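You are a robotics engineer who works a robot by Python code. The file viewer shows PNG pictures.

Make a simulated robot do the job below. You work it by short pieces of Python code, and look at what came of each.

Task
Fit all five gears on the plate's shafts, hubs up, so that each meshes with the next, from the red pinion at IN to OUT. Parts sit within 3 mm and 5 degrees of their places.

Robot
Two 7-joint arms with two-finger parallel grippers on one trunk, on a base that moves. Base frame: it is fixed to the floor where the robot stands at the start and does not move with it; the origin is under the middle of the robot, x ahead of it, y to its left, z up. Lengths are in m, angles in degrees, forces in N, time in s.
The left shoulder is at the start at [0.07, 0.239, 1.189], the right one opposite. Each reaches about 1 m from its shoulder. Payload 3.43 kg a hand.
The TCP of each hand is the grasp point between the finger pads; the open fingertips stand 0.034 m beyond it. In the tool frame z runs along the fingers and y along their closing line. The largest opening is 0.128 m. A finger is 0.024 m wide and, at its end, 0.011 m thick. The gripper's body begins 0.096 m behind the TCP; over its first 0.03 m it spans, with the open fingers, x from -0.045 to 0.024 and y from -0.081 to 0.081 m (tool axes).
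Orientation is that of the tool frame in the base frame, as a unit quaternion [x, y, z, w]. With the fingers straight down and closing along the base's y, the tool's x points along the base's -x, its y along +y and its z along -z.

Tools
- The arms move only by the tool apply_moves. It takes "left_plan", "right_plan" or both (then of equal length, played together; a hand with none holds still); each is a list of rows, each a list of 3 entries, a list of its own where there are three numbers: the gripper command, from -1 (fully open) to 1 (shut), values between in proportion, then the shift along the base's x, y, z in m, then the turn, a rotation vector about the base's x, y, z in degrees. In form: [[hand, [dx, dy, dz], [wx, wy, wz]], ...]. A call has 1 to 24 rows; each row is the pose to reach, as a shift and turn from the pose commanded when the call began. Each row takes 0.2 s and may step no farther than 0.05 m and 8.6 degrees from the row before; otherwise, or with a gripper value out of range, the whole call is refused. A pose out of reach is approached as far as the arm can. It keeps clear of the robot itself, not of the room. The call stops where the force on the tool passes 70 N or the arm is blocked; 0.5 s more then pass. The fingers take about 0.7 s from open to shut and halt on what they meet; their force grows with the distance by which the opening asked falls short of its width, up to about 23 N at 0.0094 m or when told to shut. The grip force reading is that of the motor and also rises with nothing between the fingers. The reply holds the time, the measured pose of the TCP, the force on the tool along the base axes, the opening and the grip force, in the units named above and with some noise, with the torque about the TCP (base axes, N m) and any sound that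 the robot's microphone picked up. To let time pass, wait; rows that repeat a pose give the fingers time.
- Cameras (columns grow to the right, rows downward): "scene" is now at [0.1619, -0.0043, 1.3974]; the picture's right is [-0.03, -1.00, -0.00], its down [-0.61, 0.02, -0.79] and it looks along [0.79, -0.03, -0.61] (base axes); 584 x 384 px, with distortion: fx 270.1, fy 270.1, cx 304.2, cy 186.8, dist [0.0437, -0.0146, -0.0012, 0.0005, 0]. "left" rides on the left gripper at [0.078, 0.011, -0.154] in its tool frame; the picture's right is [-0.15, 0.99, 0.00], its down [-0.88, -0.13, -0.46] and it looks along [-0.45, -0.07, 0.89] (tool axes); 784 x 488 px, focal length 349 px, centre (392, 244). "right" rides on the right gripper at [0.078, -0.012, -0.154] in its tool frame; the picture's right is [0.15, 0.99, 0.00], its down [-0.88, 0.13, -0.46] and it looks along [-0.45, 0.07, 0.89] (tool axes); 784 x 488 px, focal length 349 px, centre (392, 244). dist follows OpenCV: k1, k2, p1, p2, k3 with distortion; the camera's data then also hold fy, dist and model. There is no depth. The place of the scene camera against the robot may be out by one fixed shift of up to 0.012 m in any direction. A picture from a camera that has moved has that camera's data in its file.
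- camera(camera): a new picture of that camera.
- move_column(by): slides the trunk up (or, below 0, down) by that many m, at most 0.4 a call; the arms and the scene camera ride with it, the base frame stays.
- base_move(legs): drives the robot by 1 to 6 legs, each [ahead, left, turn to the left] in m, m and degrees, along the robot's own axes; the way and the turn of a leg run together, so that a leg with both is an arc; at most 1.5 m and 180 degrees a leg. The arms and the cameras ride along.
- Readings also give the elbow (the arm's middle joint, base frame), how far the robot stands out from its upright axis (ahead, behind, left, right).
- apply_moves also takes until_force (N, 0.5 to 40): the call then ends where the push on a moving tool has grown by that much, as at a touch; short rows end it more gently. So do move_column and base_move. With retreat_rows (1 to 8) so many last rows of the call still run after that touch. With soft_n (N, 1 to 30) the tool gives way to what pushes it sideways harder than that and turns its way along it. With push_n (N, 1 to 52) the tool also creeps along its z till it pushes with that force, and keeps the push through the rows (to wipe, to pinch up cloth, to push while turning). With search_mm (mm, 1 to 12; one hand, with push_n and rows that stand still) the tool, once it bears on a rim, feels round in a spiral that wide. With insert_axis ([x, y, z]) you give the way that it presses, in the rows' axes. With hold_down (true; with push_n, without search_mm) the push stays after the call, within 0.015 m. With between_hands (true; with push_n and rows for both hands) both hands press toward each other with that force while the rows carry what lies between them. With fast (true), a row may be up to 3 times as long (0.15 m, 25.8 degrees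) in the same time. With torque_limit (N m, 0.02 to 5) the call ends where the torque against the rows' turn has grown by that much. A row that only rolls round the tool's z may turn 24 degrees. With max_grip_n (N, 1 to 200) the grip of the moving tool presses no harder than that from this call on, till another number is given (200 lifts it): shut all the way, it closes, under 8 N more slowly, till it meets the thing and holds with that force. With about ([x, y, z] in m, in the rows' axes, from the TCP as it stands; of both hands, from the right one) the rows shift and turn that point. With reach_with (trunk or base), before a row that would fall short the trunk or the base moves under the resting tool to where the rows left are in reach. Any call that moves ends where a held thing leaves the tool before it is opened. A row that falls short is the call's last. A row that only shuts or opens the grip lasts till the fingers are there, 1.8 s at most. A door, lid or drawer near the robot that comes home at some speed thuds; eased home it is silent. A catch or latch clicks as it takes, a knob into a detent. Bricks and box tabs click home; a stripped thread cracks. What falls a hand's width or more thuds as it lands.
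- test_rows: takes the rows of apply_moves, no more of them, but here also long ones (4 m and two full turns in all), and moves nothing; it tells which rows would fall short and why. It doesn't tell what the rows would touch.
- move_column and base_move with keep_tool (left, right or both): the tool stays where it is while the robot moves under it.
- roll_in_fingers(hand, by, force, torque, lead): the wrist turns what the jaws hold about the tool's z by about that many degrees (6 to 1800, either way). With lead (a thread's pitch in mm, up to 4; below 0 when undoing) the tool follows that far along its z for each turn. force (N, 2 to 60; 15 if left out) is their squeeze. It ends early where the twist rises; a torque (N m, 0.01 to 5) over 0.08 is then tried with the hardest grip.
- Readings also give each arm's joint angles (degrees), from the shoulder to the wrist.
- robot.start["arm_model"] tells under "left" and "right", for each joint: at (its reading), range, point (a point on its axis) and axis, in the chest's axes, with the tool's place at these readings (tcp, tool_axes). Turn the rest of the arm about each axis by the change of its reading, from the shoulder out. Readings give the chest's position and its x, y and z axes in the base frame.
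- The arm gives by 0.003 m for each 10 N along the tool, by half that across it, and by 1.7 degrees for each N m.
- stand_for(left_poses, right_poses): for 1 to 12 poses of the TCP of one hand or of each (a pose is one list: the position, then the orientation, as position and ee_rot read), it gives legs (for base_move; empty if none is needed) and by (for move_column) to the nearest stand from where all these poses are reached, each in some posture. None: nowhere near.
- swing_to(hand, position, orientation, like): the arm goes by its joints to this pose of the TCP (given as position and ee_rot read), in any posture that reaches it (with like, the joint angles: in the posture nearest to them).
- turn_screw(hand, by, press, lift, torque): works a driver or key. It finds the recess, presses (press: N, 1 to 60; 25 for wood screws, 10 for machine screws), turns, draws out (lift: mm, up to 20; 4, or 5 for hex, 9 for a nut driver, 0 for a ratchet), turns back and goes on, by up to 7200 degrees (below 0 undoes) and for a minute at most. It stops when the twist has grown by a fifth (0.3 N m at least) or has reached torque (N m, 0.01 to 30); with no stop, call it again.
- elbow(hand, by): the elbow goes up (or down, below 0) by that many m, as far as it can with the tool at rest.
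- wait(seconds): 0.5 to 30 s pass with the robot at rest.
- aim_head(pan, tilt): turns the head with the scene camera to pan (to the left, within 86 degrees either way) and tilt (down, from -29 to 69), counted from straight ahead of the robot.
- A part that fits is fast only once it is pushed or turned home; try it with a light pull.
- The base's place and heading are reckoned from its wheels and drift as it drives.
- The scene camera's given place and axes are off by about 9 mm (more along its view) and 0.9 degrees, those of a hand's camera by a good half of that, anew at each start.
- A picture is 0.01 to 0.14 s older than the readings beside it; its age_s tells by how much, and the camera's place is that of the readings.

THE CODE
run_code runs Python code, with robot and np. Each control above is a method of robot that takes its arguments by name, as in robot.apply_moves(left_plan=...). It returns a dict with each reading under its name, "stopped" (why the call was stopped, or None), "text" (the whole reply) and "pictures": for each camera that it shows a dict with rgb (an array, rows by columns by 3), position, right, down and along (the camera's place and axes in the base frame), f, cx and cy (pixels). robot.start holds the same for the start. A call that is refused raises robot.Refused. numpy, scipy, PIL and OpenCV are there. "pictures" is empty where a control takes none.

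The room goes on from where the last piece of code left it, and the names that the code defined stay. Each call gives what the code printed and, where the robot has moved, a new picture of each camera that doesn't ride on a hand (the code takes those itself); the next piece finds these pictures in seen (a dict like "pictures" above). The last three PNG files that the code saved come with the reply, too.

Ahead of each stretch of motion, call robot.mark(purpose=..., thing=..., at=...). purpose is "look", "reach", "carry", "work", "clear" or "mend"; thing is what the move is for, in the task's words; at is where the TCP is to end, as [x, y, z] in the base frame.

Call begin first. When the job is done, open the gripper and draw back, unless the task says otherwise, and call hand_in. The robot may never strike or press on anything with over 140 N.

Request:
begin()

```text
The code runs in /workdir/runs/start0.
clock: 0.0
left_position: [0.6043, 0.1579, 1.1995]
left_ee_rot: [0.0, 1.0, -0.001, 0.0]
left_wrist_force: [0.2, 0.0, -0.2]
left_torque: [-0.01, -0.01, -0.01]
left_width: 0.128
left_finger_force: 0.1
left_joint angles: [114.5, 31.0, -88.7, 90.2, 111.3, -103.3, 62.0]
left_elbow: [0.418, 0.432, 1.3505]
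right_position: [0.4447, -0.2753, 1.1869]
right_ee_rot: [0.0, 1.0, 0.0, -0.001]
right_wrist_force: [-1.2, -0.4, 0.7]
right_torque: [-0.01, 0.03, 0.02]
right_width: 0.1278
right_finger_force: 0.0
right_joint angles: [103.3, 51.9, -64.5, 121.2, -62.3, 115.1, -102.6]
right_elbow: [0.3458, -0.5571, 1.2673]
trunk travel left (down, up): [-0.669, 0.271]
robot x, y, heading: [0.0011, 0.0008, 0.2]
stands out: [0.657, 0.299, 0.504, 0.639]
chest position: [0.0047, -0.0009, 1.1878]
chest axes: [[1.0, 0.0, -0.004], [0.0, 1.0, 0.0006], [0.004, -0.0006, 1.0]]
head pan, tilt: [-1.9, 37.4]
at 0 s; pictures: scene
```

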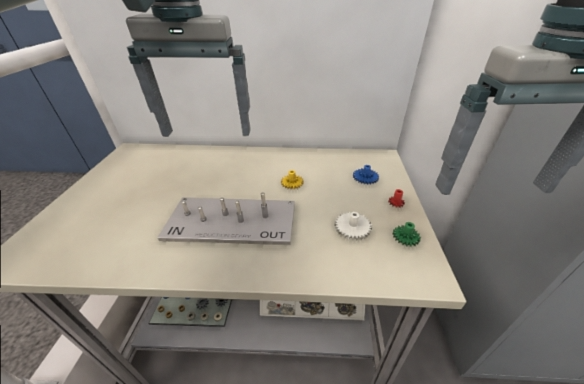

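```python
from PIL import Image
import cv2, os
print(robot.start.keys())
print(robot.start['arm_model'])
P={}
for c in ['scene','left','right']:
    r=robot.camera(camera=c)
    p=r['pictures'][c]; P[c]=p
    print(c,{k:v for k,v in p.items() if k!='rgb'})
    im=Image.fromarray(p['rgb'])
    if c=='scene': im=im.crop((130,130,450,280)).resize((1600,750),Image.LANCZOS)
    im.save(c+'.png')
print(r['text'])
```

```text
dict_keys(['stopped', 'text', 'clock', 'left_position', 'left_ee_rot', 'left_wrist_force', 'left_torque', 'left_width', 'left_finger_force', 'left_joint angles', 'left_elbow', 'right_position', 'right_ee_rot', 'right_wrist_force', 'right_torque', 'right_width', 'right_finger_force', 'right_joint angles', 'right_elbow', 'trunk travel left (down, up)', 'robot x, y, heading', 'stands out', 'chest position', 'chest axes', 'head pan, tilt', 'pictures', 'arm_model'])
{'left': {'at': [114.47, 31.04, -88.75, 90.23, 111.31, -103.33, 61.95], 'range': [[-66.0, 170.0], [-23.0, 147.0], [-147.0, 147.0], [2.0, 144.0], [-164.0, 164.0], [-115.0, 115.0], [-172.0, 172.0]], 'point': [[0.0652, 0.1639, 0.0005], [0.0652, 0.2401, 0.0005], [0.1653, 0.3064, 0.0465], [0.4137, 0.4331, 0.1615], [0.4883, 0.3574, 0.1984], [0.5927, 0.1609, 0.2521], [0.593, 0.1608, 0.1971]], 'axis': [[0.0, -1.0, 0.0006], [-0.4179, 0.0005, 0.9085], [-0.7784, -0.5158, -0.3578], [0.4281, -0.0192, -0.9035], [-0.4561, 0.8585, -0.2343], [-0.8824, -0.4704, -0.0059], [-0.007, 0.0006, 1.0]], 'slides': [False, False, False, False, False, False, False], 'tcp': [0.5943, 0.1607, 0.0161], 'tool_axes': [[-1.0, -0.0002, -0.007], [-0.0002, 1.0, -0.0006], [0.007, -0.0006, -1.0]]}, 'right': {'at': [103.26, 51.9, -64.47, 121.19, -62.35, 115.1, -102.55], 'range': [[-66.0, 170.0], [-23.0, 147.0], [-147.0, 147.0], [2.0, 144.0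], [-164.0, 164.0], [-115.0, 115.0], [-172.0, 172.0]], 'point': [[0.0652, -0.1626, 0.0007], [0.0652, -0.2388, 0.0008], [0.1423, -0.3399, 0.0193], [0.3415, -0.5577, 0.0817], [0.3891, -0.475, 0.1414], [0.4335, -0.2727, 0.2387], [0.4339, -0.2727, 0.1837]], 'axis': [[0.0, -1.0, 0.0006], [0.2333, -0.0005, -0.9724], [0.5999, -0.7869, 0.1444], [-0.5404, -0.2655, 0.7984], [0.194, 0.8841, 0.4252], [-0.976, 0.2175, -0.007], [0.007, -0.0005, -1.0]], 'slides': [False, False, False, False, False, False, False], 'tcp': [0.4352, -0.2728, 0.0027], 'tool_axes': [[-1.0, 0.0002, -0.007], [0.0002, 1.0, -0.0005], [0.007, -0.0005, -1.0]]}}
scene {'position': array([ 0.1619, -0.0043,  1.3974]), 'right': array([-3.330e-02, -9.994e-01, -4.000e-04]), 'down': array([-0.6096,  0.0206, -0.7925]), 'along': array([ 0.792 , -0.0261, -0.6099]), 'f': 270.1, 'cx': 304.2, 'cy': 186.8, 'fy': 270.1, 'dist': array([ 0.0437, -0.0146, -0.0012,  0.0005,  0.    ]), 'model': 'radial', 'age_s': 0.047}
left {'position': array([0.5262, 0.1716, 1.3533]), 'right': array([0.1458, 0.9894, 0.0012]), 'down': array([ 0.8809, -0.1304,  0.4549]), 'along': array([ 0.4502, -0.0653, -0.8905]), 'f': 349.0, 'cx': 392.0, 'cy': 244.0, 'age_s': 0.041}
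right {'position': array([ 0.3677, -0.2853,  1.3399]), 'right': array([-1.459e-01,  9.893e-01,  7.000e-04]), 'down': array([0.8811, 0.1296, 0.4548]), 'along': array([ 0.4499,  0.067 , -0.8905]), 'f': 349.0, 'cx': 392.0, 'cy': 244.0, 'age_s': 0.023}
taken
at 0 s; pictures: scene.png, left.png, right.png
```

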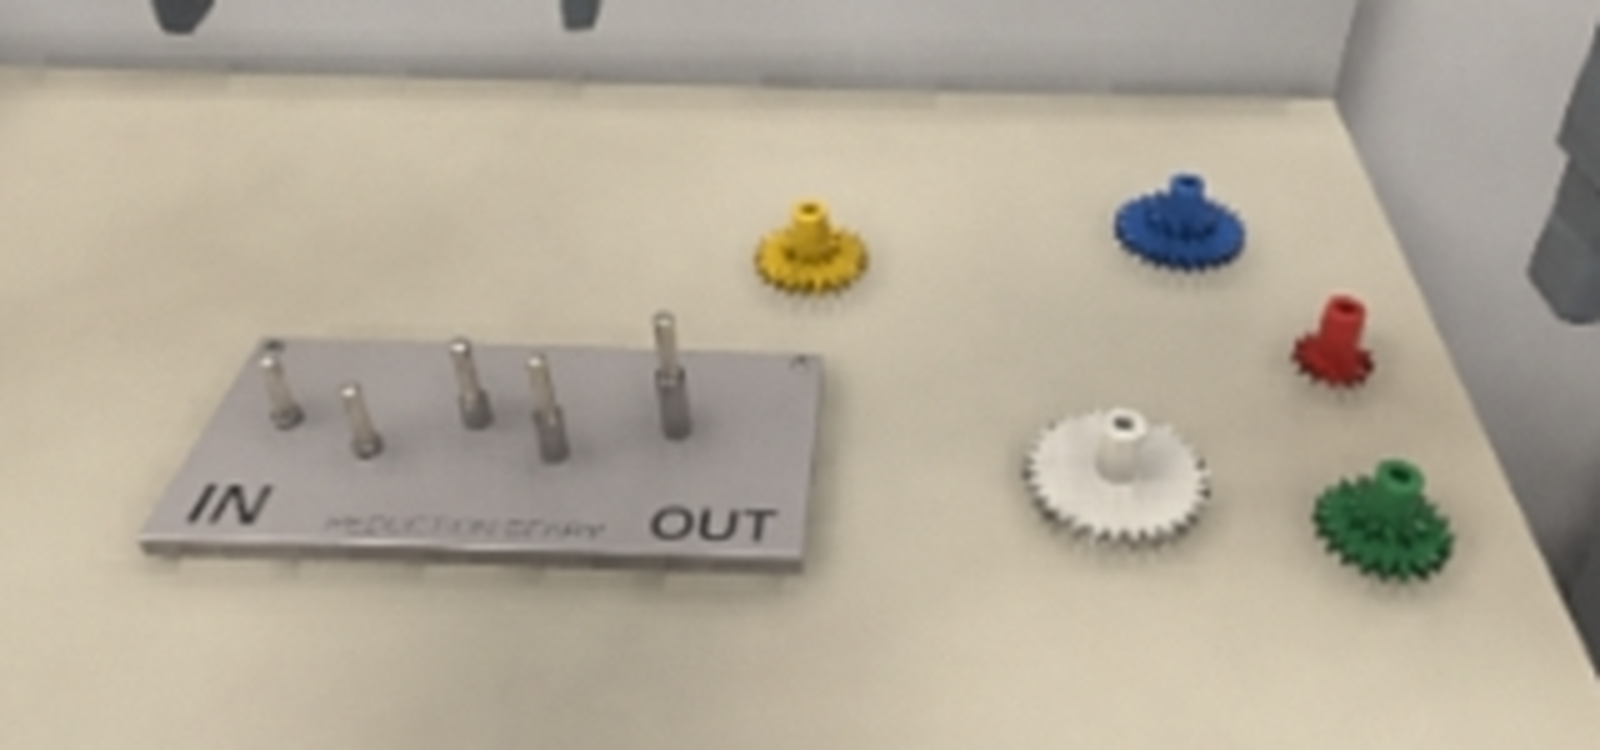

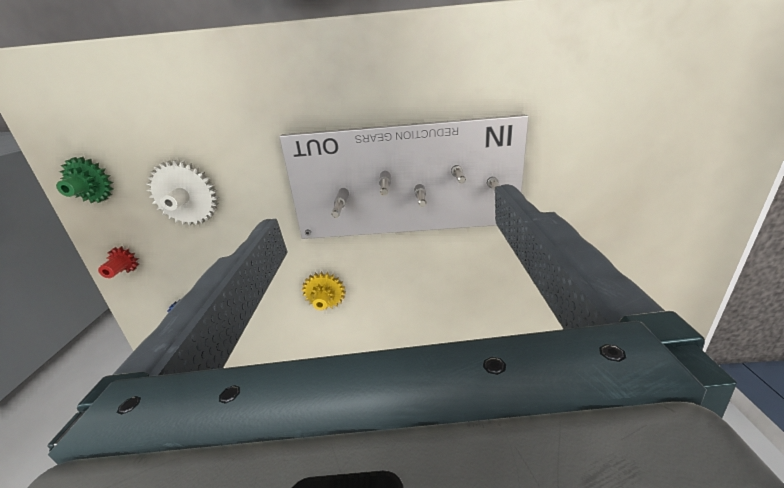

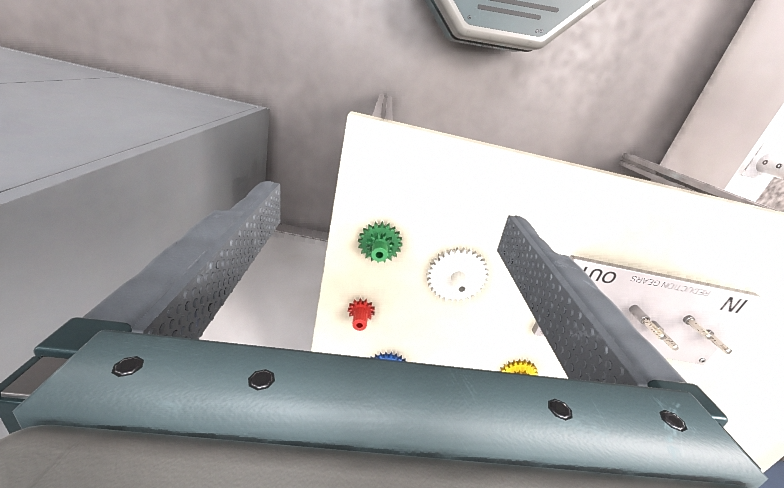

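```python
from scipy.spatial.transform import Rotation as Rot
from scipy.optimize import least_squares
def shot(c,n=6):
    ps=[robot.camera(camera=c)['pictures'][c] for _ in range(n)]
    p=dict(ps[-1]); p['rgb']=np.mean([q['rgb'].astype(float) for q in ps],0).round().astype(np.uint8)
    for k in ['position','right','down','along']: p[k]=np.mean([q[k] for q in ps],0)
    return p
def crop(p,box,s,name,grid=True,gamma=1.0,pts=None):
    x0,y0,x1,y1=box
    a=p['rgb'] if isinstance(p,dict) else p
    a=a[y0:y1,x0:x1]
    if gamma!=1: a=(255*(a/255.)**gamma).astype(np.uint8)
    a=cv2.resize(a,None,fx=s,fy=s,interpolation=cv2.INTER_CUBIC).copy()
    if grid:
        st=10 if s>=5 else 20
        for x in range((x0//st+1)*st,x1,st):
            X=int((x-x0+.5)*s); cv2.line(a,(X,0),(X,10),(255,0,255),1); cv2.putText(a,str(x),(X-12,22),0,.4,(255,0,255),1)
        for y in range((y0//st+1)*st,y1,st):
            Y=int((y-y0+.5)*s); cv2.line(a,(0,Y),(10,Y),(255,0,255),1); cv2.putText(a,str(y),(12,Y+4),0,.4,(255,0,255),1)
    if pts is not None:
        for u,v in pts: cv2.circle(a,(int(round((u-x0+.5)*s-.5)),int(round((v-y0+.5)*s-.5))),1,(0,255,255) ,-1)
    Image.fromarray(a).save(name)
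def ray(p,uv):
    uv=np.array(uv,float)
    if 'dist' in p:
        K=np.array([[p['f'],0,p['cx']],[0,p['fy'],p['cy']],[0,0,1]])
        x,y=cv2.undistortPoints(uv.reshape(1,1,2),K,np.array(p['dist'])).ravel()
    else: x,y=(uv[0]-p['cx'])/p['f'],(uv[1]-p['cy'])/p['f']
    d=p['along']+x*p['right']+y*p['down']; return d/np.linalg.norm(d)
def proj(p,X):
    X=np.atleast_2d(X)-p['position']
    x=X@p['right']/(X@p['along']); y=X@p['down']/(X@p['along'])
    if 'dist' in p:
        k1,k2,p1,p2,k3=p['dist']; r=x*x+y*y; g=1+k1*r+k2*r*r+k3*r**3
        x,y=x*g+2*p1*x*y+p2*(r+2*x*x), y*g+p1*(r+2*y*y)+2*p2*x*y
    return np.stack([p['cx']+p['f']*x,p['cy']+p['f']*y],1)
def onz(p,uv,z):
    d=ray(p,uv); return p['position']+d*(z-p['position'][2])/d[2]
def tri(obs):
    A=np.zeros((3,3));b=np.zeros(3)
    for p,uv in obs:
        d=ray(p,uv);M=np.eye(3)-np.outer(d,d);A+=M;b+=M@p['position']
    X=np.linalg.solve(A,b)
    return X,[np.round(proj(p,X)[0]-uv,1) for p,uv in obs]
np.set_printoptions(precision=4,suppress=True)
S0=shot('scene',10);L0=shot('left',10);R0=shot('right',10)
crop(L0,(270,105,540,250),6,'a.png')
crop(L0,(45,145,235,290),8,'b.png')
crop(R0,(335,210,555,385),6,'c.png',gamma=2)
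```

```text
at 0 s; pictures: a.png, b.png, c.png
```

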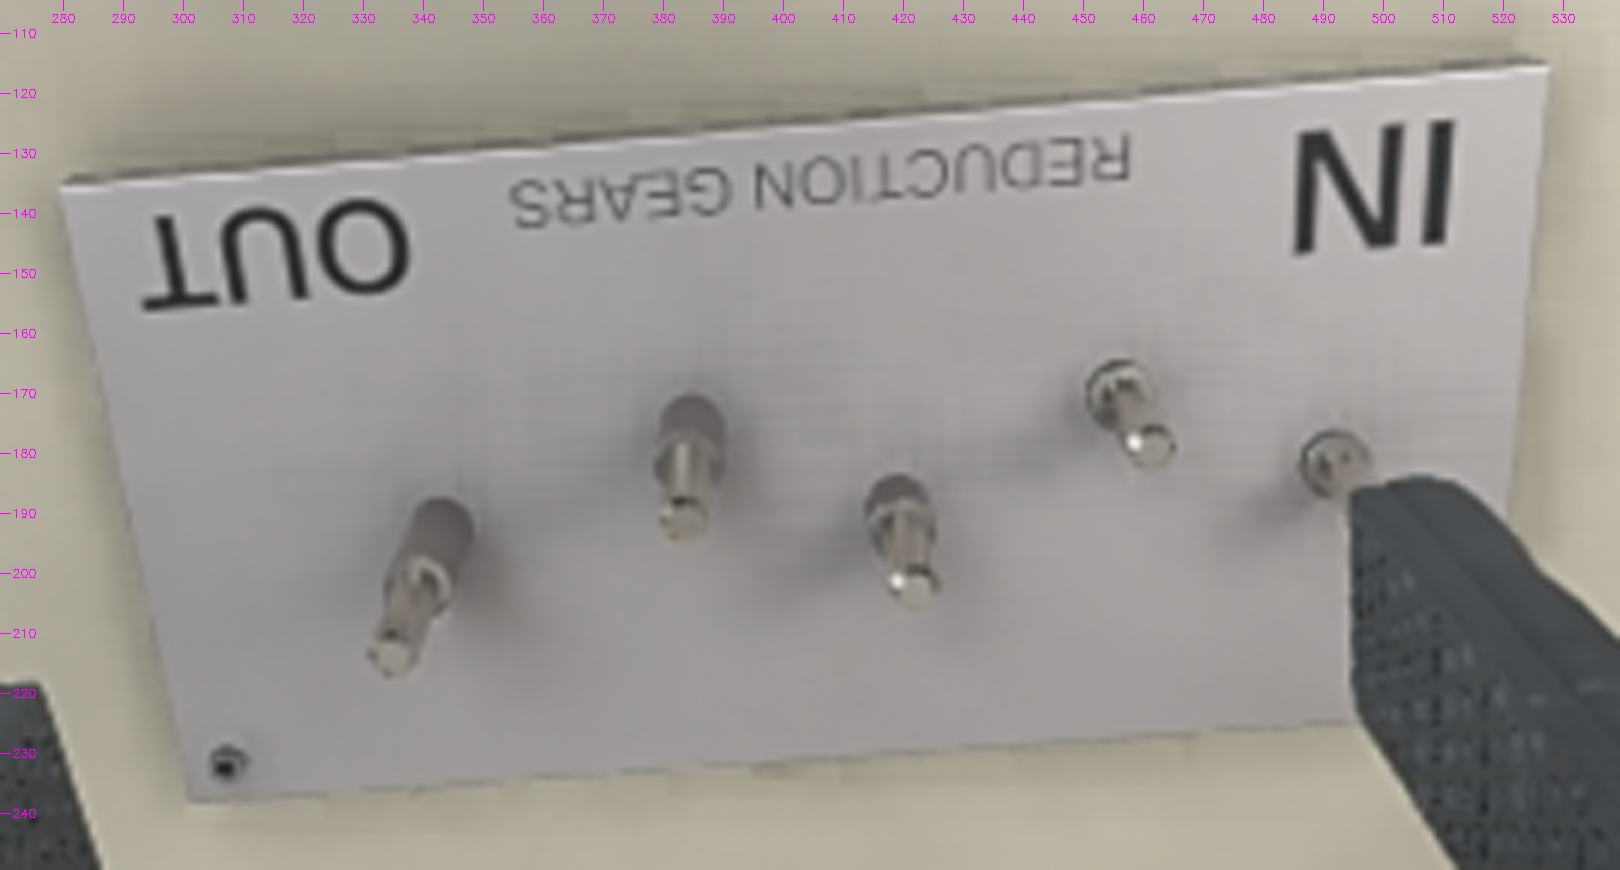

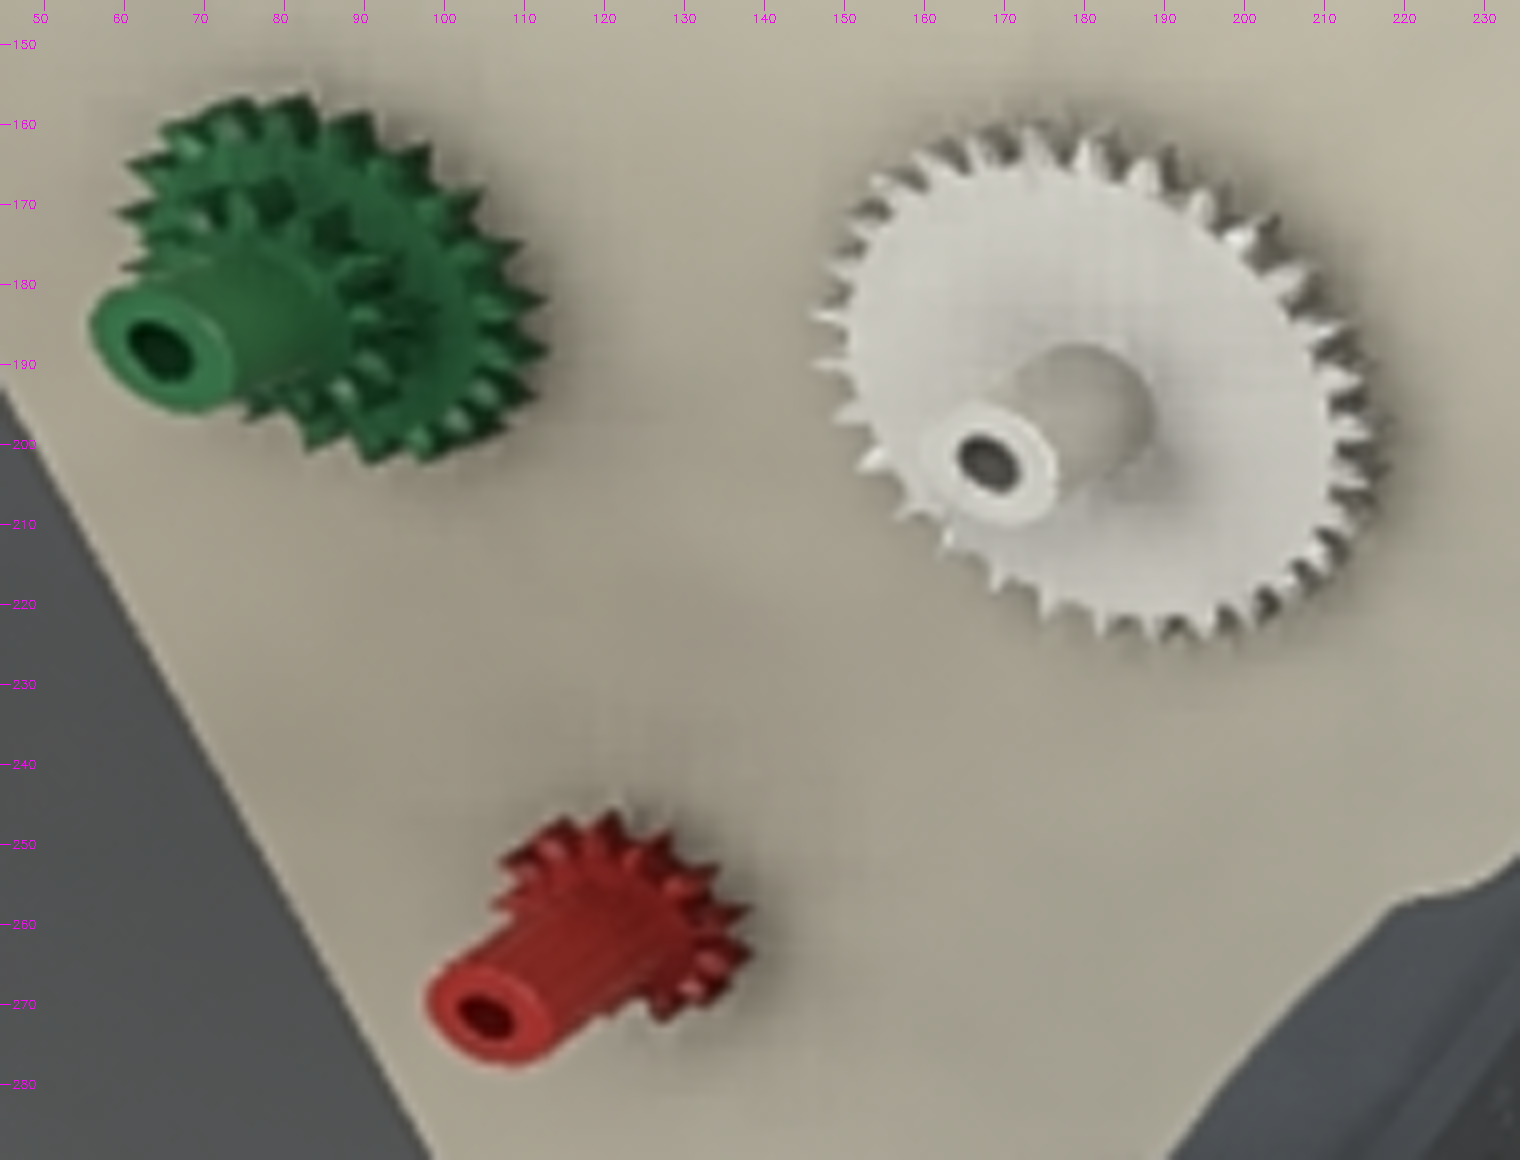

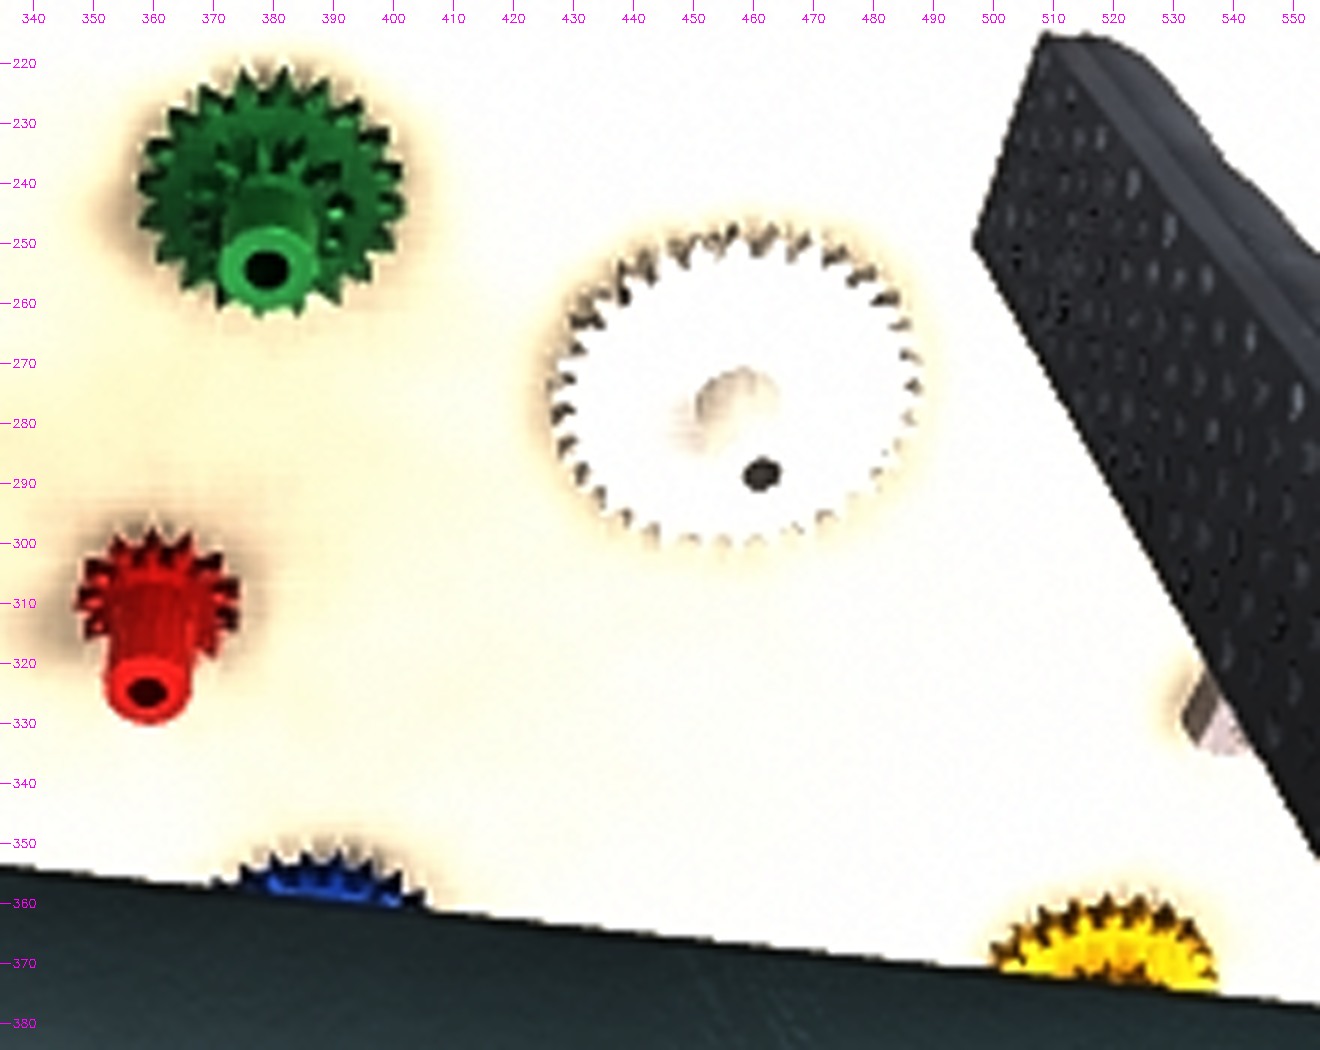

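```python
crop(S0,(150,180,305,252),10,'a.png')
crop(S0,(270,152,430,255),10,'b.png')
crop(R0,(560,245,784,385),7,'c.png',gamma=2)
```

```text
at 0 s; pictures: a.png, b.png, c.png
```

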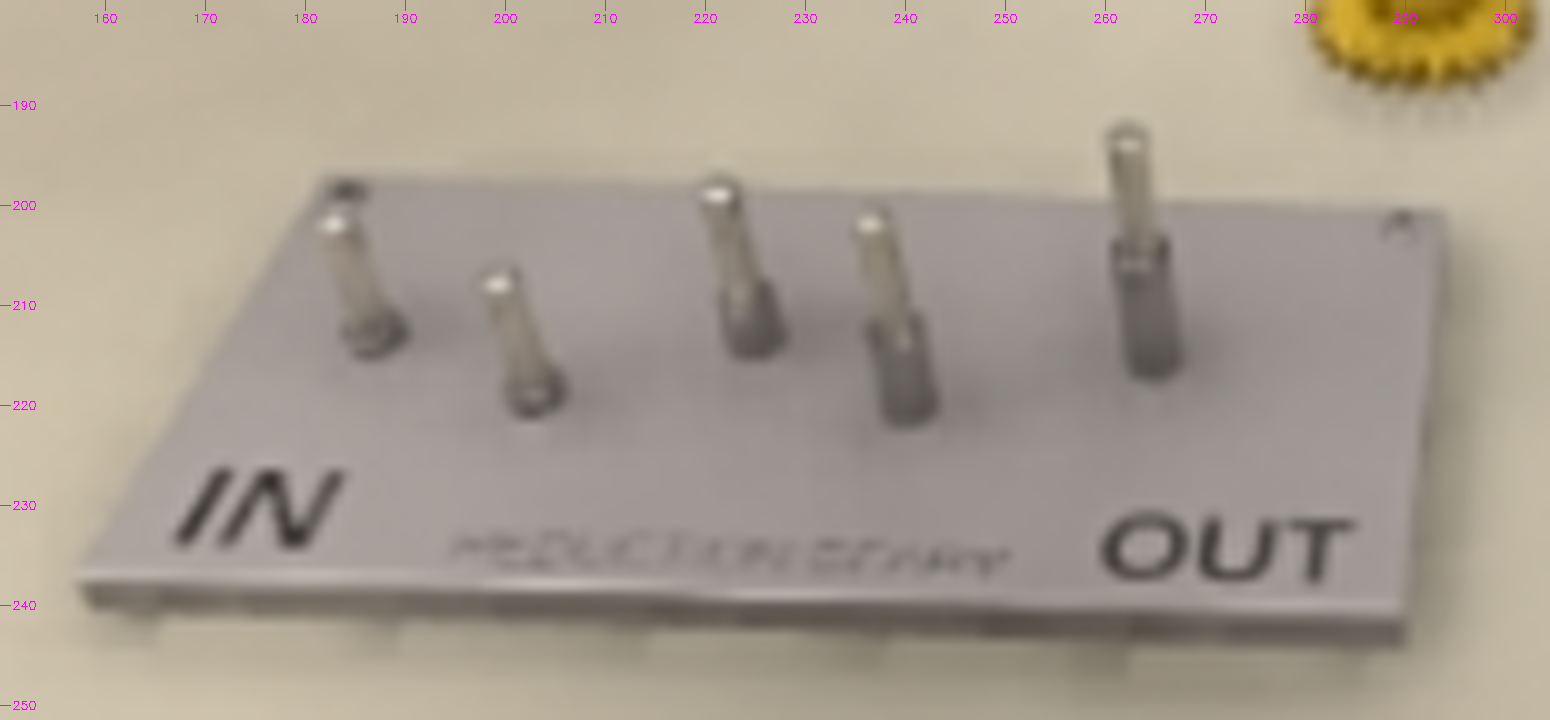

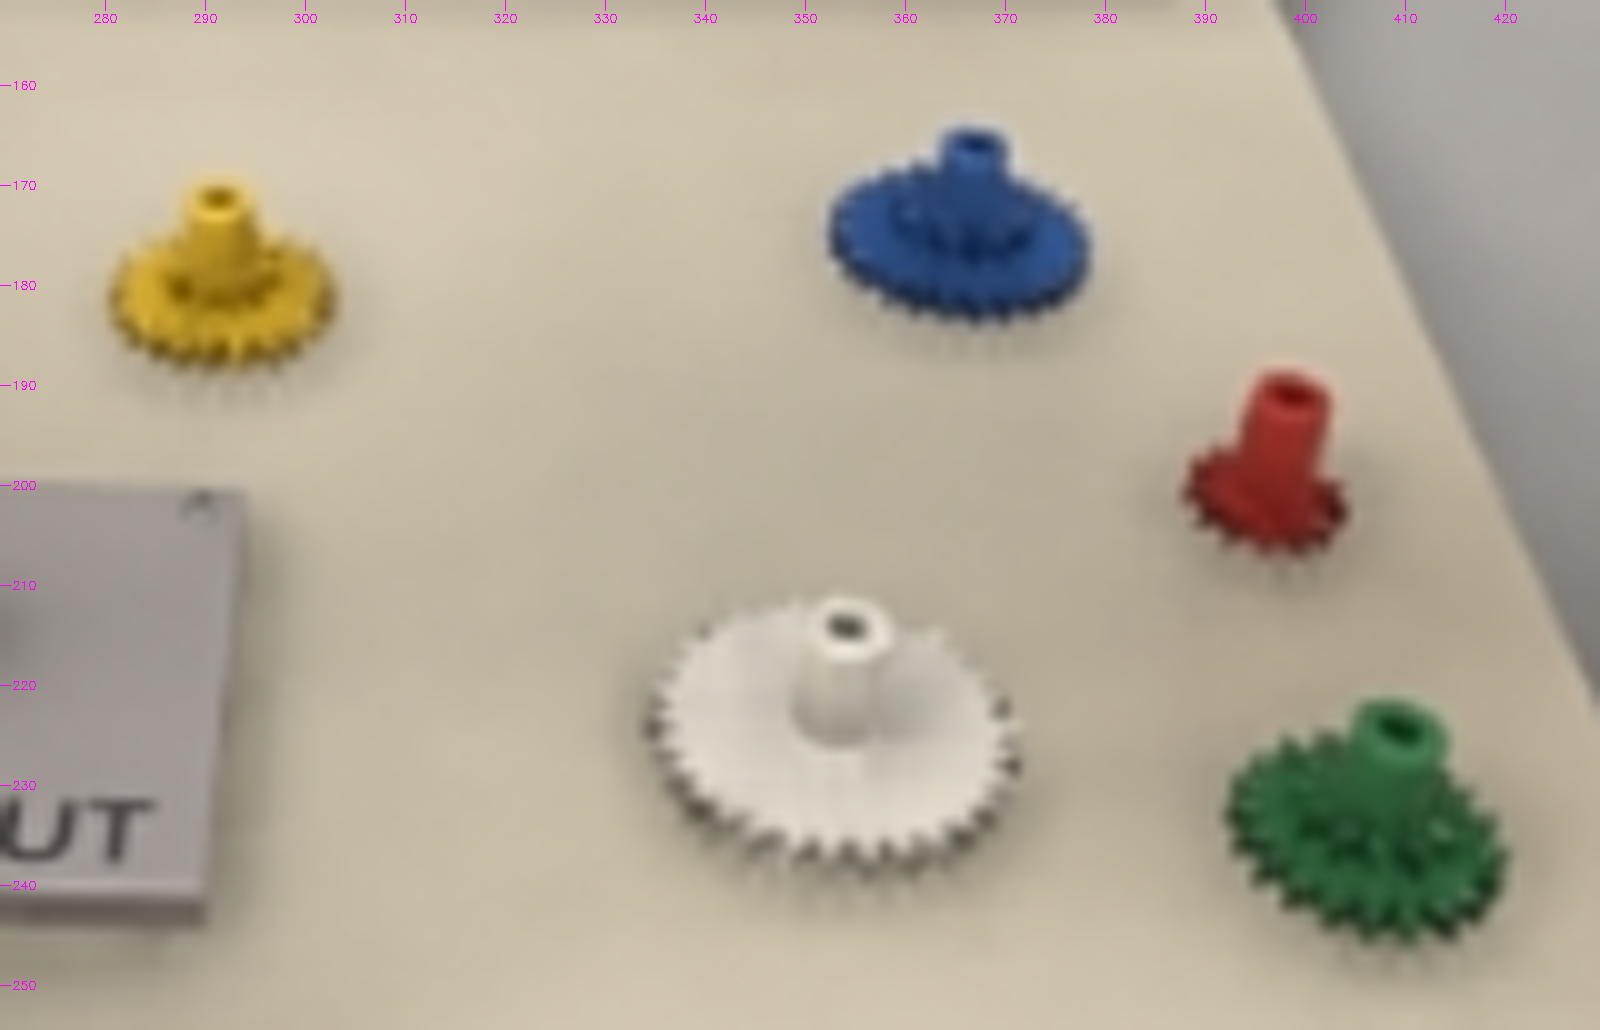

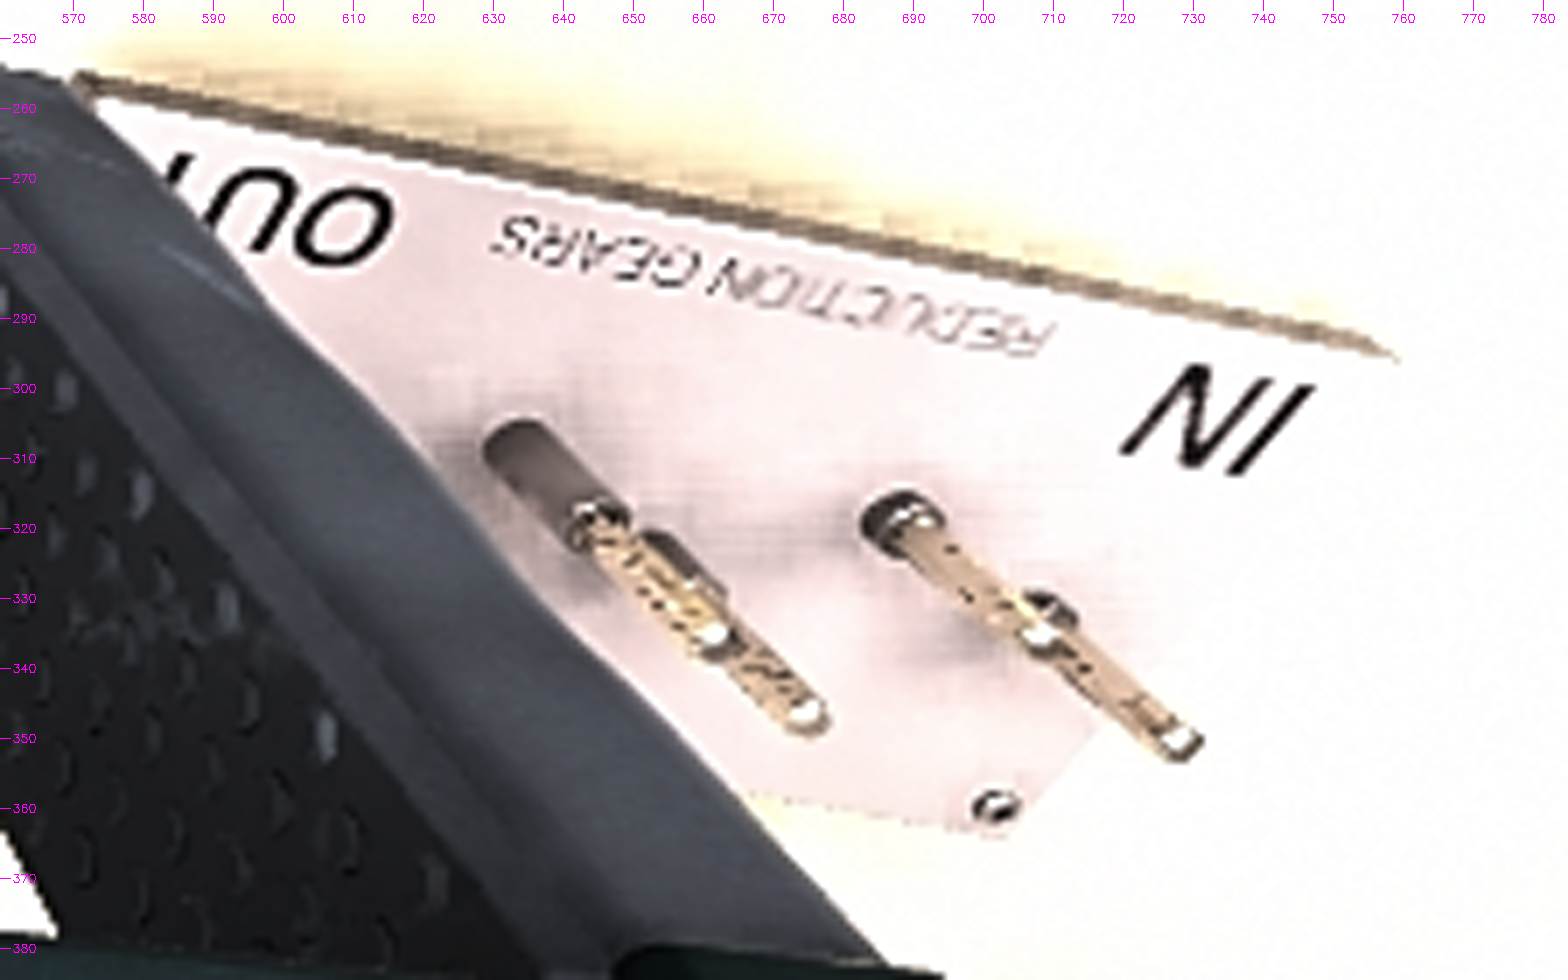

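```python
crop(L0,(294,262,354,320),16,'a.png')
crop(R0,(350,212,410,270),16,'b.png')
crop(S0,(345,158,388,190),24,'c.png',gamma=.7)
```

```text
at 0 s; pictures: a.png, b.png, c.png
```

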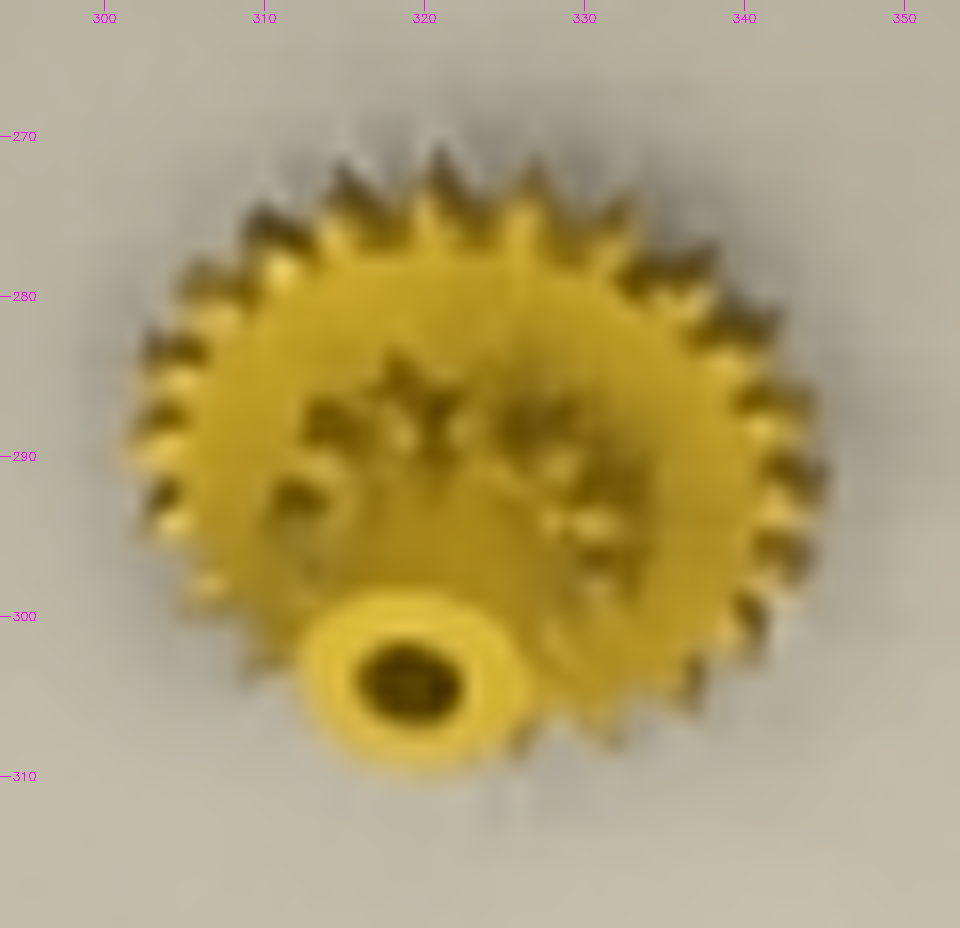

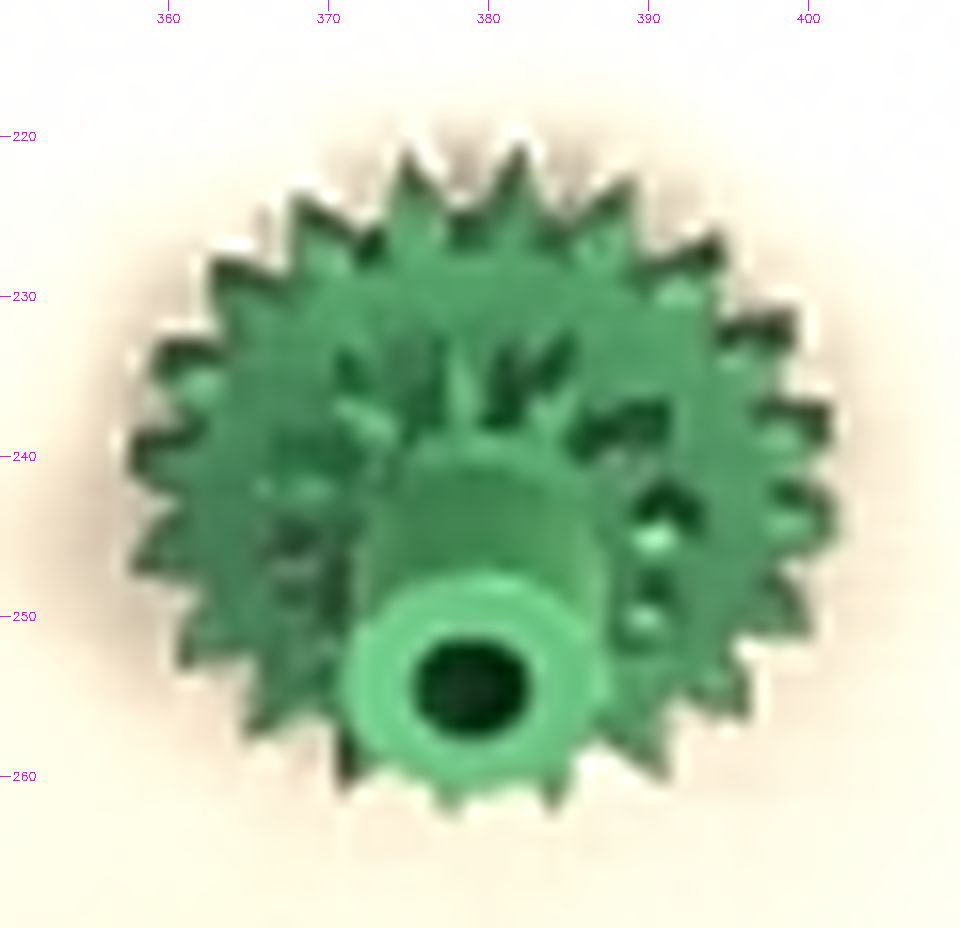

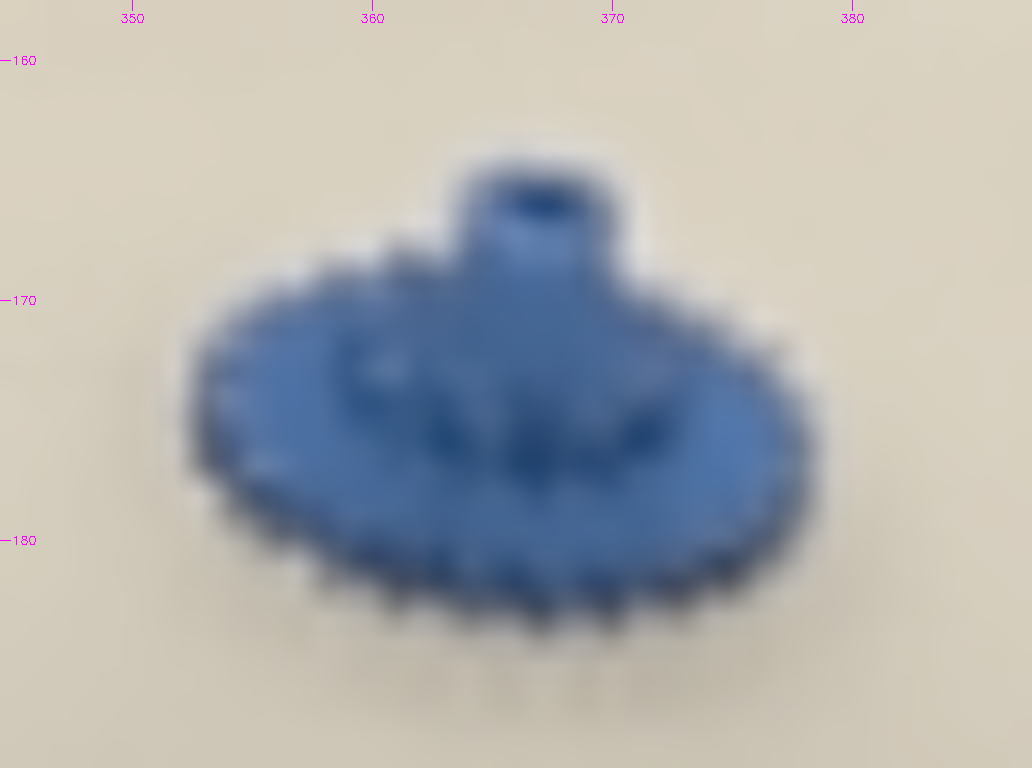

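```python
obs={
'green':dict(L=(64.6,188.5),R=(378.9,254.5),S=(409.4,224.5)),
'white':dict(L=(168.1,202.5),R=(461.3,288.5),S=(354.1,214.2)),
'red':dict(L=(105.3,271.7),R=(358.9,324.8),S=(398.6,190.8)),
'yellow':dict(L=(319.1,304.3),S=(291.2,171.3)),
's1':dict(S=(183.2,201.6),R=(728,350.5)),
's2':dict(S=(199.5,207.7),R=(708.3,335.3),L=(461.2,179)),
's3':dict(S=(221.4,198.7),R=(674.7,347),L=(421.7,202.5)),
's4':dict(S=(236.6,201.6),R=(661.3,335.8),L=(383.3,191.2)),
's5':dict(S=(262.2,193.5),L=(334.8,213.7)),
'pNI':dict(S=(157.2,237.0),L=(527.5,115.6),R=(759,296)),
'pNO':dict(S=(290,240.7),L=(279.4,135.4)),
'pFO':dict(S=(294.2,200.6),L=(301.2,238)),
'pFI':dict(S=(182,197),R=(703.5,364.3)),
'scO':dict(S=(289.5,201.8),L=(307.5,231.8)),
'scI':dict(S=(184.2,198.7),R=(701.8,359.7)),
'pO':dict(S=(264.6,234.2),L=(330,145.5),R=(608.6,276.8)),
'pIt':dict(S=(172.1,226.4),L=(508.7,145),R=(736,312.2)),
'pIb':dict(S=(167.6,234.2),L=(509.8,124.6),R=(746.3,299.5)),
}
C0=dict(L=L0,R=R0,S=S0)
X0={}
for k,o in obs.items():
    X,e=tri([(C0[c],uv) for c,uv in o.items()]);X0[k]=X;print(k,X,e)
def adj(p,d):
    q=dict(p);R=Rot.from_rotvec(d[3:]).as_matrix();q['position']=p['position']+d[:3]
    for k in['right','down','along']:q[k]=R@p[k]
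    return q
ks=list(obs)
def res(x):
    C={c:adj(C0[c],x[6*i:6*i+6]) for i,c in enumerate('LRS')}
    X=x[19:].reshape(-1,3);r=[]
    for k,Xk in zip(ks,X):
        for c,uv in obs[k].items(): r+=list((proj(C[c],Xk)[0]-uv)/.4)
        if k[0]=='p': r.append((Xk[2]-x[18])/.0003)
    for i,s in enumerate([.55,.55,1]):
        r+=list(x[6*i:6*i+3]/(.006*s))+list(x[6*i+3:6*i+6]/np.radians(.55*s))
    return r
x=np.r_[np.zeros(18),1,np.ravel([X0[k] for k in ks])]
so=least_squares(res,x);x=so.x;print(so.cost,x[:18].reshape(3,6),x[18])
X1=dict(zip(ks,x[19:].reshape(-1,3)))
for k in ks:print(k,X1[k])
C1={c:adj(C0[c],x[6*i:6*i+6]) for i,c in enumerate('LRS')}
for i in range(1,5):print(np.linalg.norm((X1[f's{i}']-X1[f's{i+1}'])[:2]))
```

```text
green [ 0.6039 -0.2673  0.9254] [array([-4.9,  1.3]), array([0.7, 5.5]), array([-0.4,  4.1])]
white [ 0.6411 -0.1427  0.927 ] [array([-3.7,  1.6]), array([1.1, 5.5]), array([-0.4,  4. ])]
red [ 0.7298 -0.2811  0.9252] [array([-4.2,  2.6]), array([1., 5.]), array([-0.4,  4.1])]
yellow [0.8193 0.0171 0.9443] [array([-3.3,  3.3]), array([-1.6,  1.5])]
s1 [0.677  0.275  0.9515] [array([1.2, 3.4]), array([3.9, 6. ])]
s2 [0.6575 0.2342 0.947 ] [array([0.1, 3.6]), array([3.1, 6.3]), array([-1.7,  0.3])]
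s3 [0.6771 0.1838 0.9575] [array([0.1, 3.6]), array([3.1, 5.9]), array([-1.8,  1. ])]
s4 [0.6524 0.1411 0.9682] [array([-0. ,  3.7]), array([2.7, 6.3]), array([-1.9,  0.6])]
s5 [0.6655 0.0831 0.9891] [array([-1.5,  1. ]), array([-3. ,  2.4])]
pNI [0.6043 0.3257 0.9041] [array([0.6, 4.1]), array([-1.4,  0.6]), array([4.3, 6.3])]
pNO [0.5839 0.0193 0.9112] [array([-1.9,  1.3]), array([-3.4,  2.6])]
pFO [0.7243 0.0091 0.9128] [array([-1.6,  1.3]), array([-3.1,  2.7])]
pFI [0.7441 0.3102 0.9107] [array([1.2, 3.3]), array([3.5, 5.8])]
scO [0.7142 0.0218 0.9176] [array([-1.7,  1.3]), array([-3.3,  2.8])]
scI [0.7343 0.3007 0.9119] [array([1.3, 3.5]), array([3.8, 6.1])]
pO [0.6042 0.0777 0.9042] [array([-0.6,  3.9]), array([-2.9,  0.9]), array([1.6, 5.7])]
pIt [0.6352 0.3019 0.9081] [array([0.3, 3.6]), array([-1.4,  0.4]), array([3.3, 5.8])]
pIb [0.6106 0.3036 0.9076] [array([0.4, 3.6]), array([-1.2,  0.2]), array([3.3, 5.8])]
24.718921361472606 [[-0.0029 -0.0001  0.0015 -0.0056 -0.0008 -0.0025]
 [ 0.0038 -0.001   0.0002  0.0026  0.0005 -0.0001]
 [-0.0031  0.0035 -0.0058 -0.005   0.0121 -0.0031]] 0.8978065279722237
green [ 0.6006 -0.2692  0.923 ]
white [ 0.6384 -0.1449  0.9233]
red [ 0.7264 -0.2834  0.9224]
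yellow [0.8275 0.0117 0.924 ]
s1 [0.6802 0.2805 0.9401]
s2 [0.6577 0.2351 0.9391]
s3 [0.6772 0.1837 0.9501]
s4 [0.6518 0.1405 0.9616]
s5 [0.6675 0.0801 0.9721]
pNI [0.6031 0.3263 0.8974]
pNO [0.5806 0.0159 0.8978]
pFO [0.7255 0.0049 0.8977]
pFI [0.7485 0.3165 0.8978]
scO [0.7169 0.0172 0.8991]
scI [0.7381 0.3063 0.8992]
pO [0.6024 0.077  0.8979]
pIt [0.6356 0.3046 0.898 ]
pIb [0.6105 0.306  0.898 ]
0.05067088099640063
0.05489434249562974
0.05014317567181126
0.062345764038394
at 0 s; pictures: none, as the robot has not moved
```

```python
def rect(p,c,z,half=.055,n=550,gamma=1):
    # image: up = +x, left = +y
    g=(np.arange(n)+.5)/n*2*half-half
    Y,Xx=np.meshgrid(c[1]-g,c[0]-g)
    uv=proj(p,np.stack([Xx.ravel(),Y.ravel(),np.full(n*n,z)],1)).reshape(n,n,2).astype(np.float32)
    a=cv2.remap(p['rgb'],uv[...,0],uv[...,1],cv2.INTER_CUBIC)
    return (255*(a/255.)**gamma).astype(np.uint8)
X1['blue']=onz(C1['S'],(367,166),.923);print(X1['blue'])
ims=[]
for k,c in [('green','R'),('red','R'),('white','L'),('yellow','L'),('blue','S'),('blue','R')]:
    a=rect(C1[c],X1[k],.897).copy()
    for r_ in [20,30,40,50]: cv2.circle(a,(275,275),r_*5,(255,0,255),1)
    ims.append(a)
Image.fromarray(np.vstack([np.hstack(ims[:3]),np.hstack(ims[3:])])).save('a.png')
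# table height from plate bottom edge and corner
print(tri([(C1['S'],(466,302)),(C1['R'],(349.5,112.5))]))
for z in [.886,.888,.89,.892]:print(z,proj(C1['S'],[*X1['pNO'][:2],z]),proj(C1['S'],[*X1['pNI'][:2],z]))
```

```text
[ 0.8505 -0.2231  0.923 ]
(array([ 0.4294, -0.3292,  0.8835]), [array([-0.1, -0. ]), array([-0.1, -0.1])])
0.886 [[289.6395 244.0225]] [[159.2712 240.3833]]
0.888 [[289.616  243.4699]] [[158.9974 239.8262]]
0.89 [[289.5923 242.9153]] [[158.7224 239.2669]]
0.892 [[289.5686 242.3585]] [[158.4464 238.7056]]
at 0 s; pictures: a.png
```

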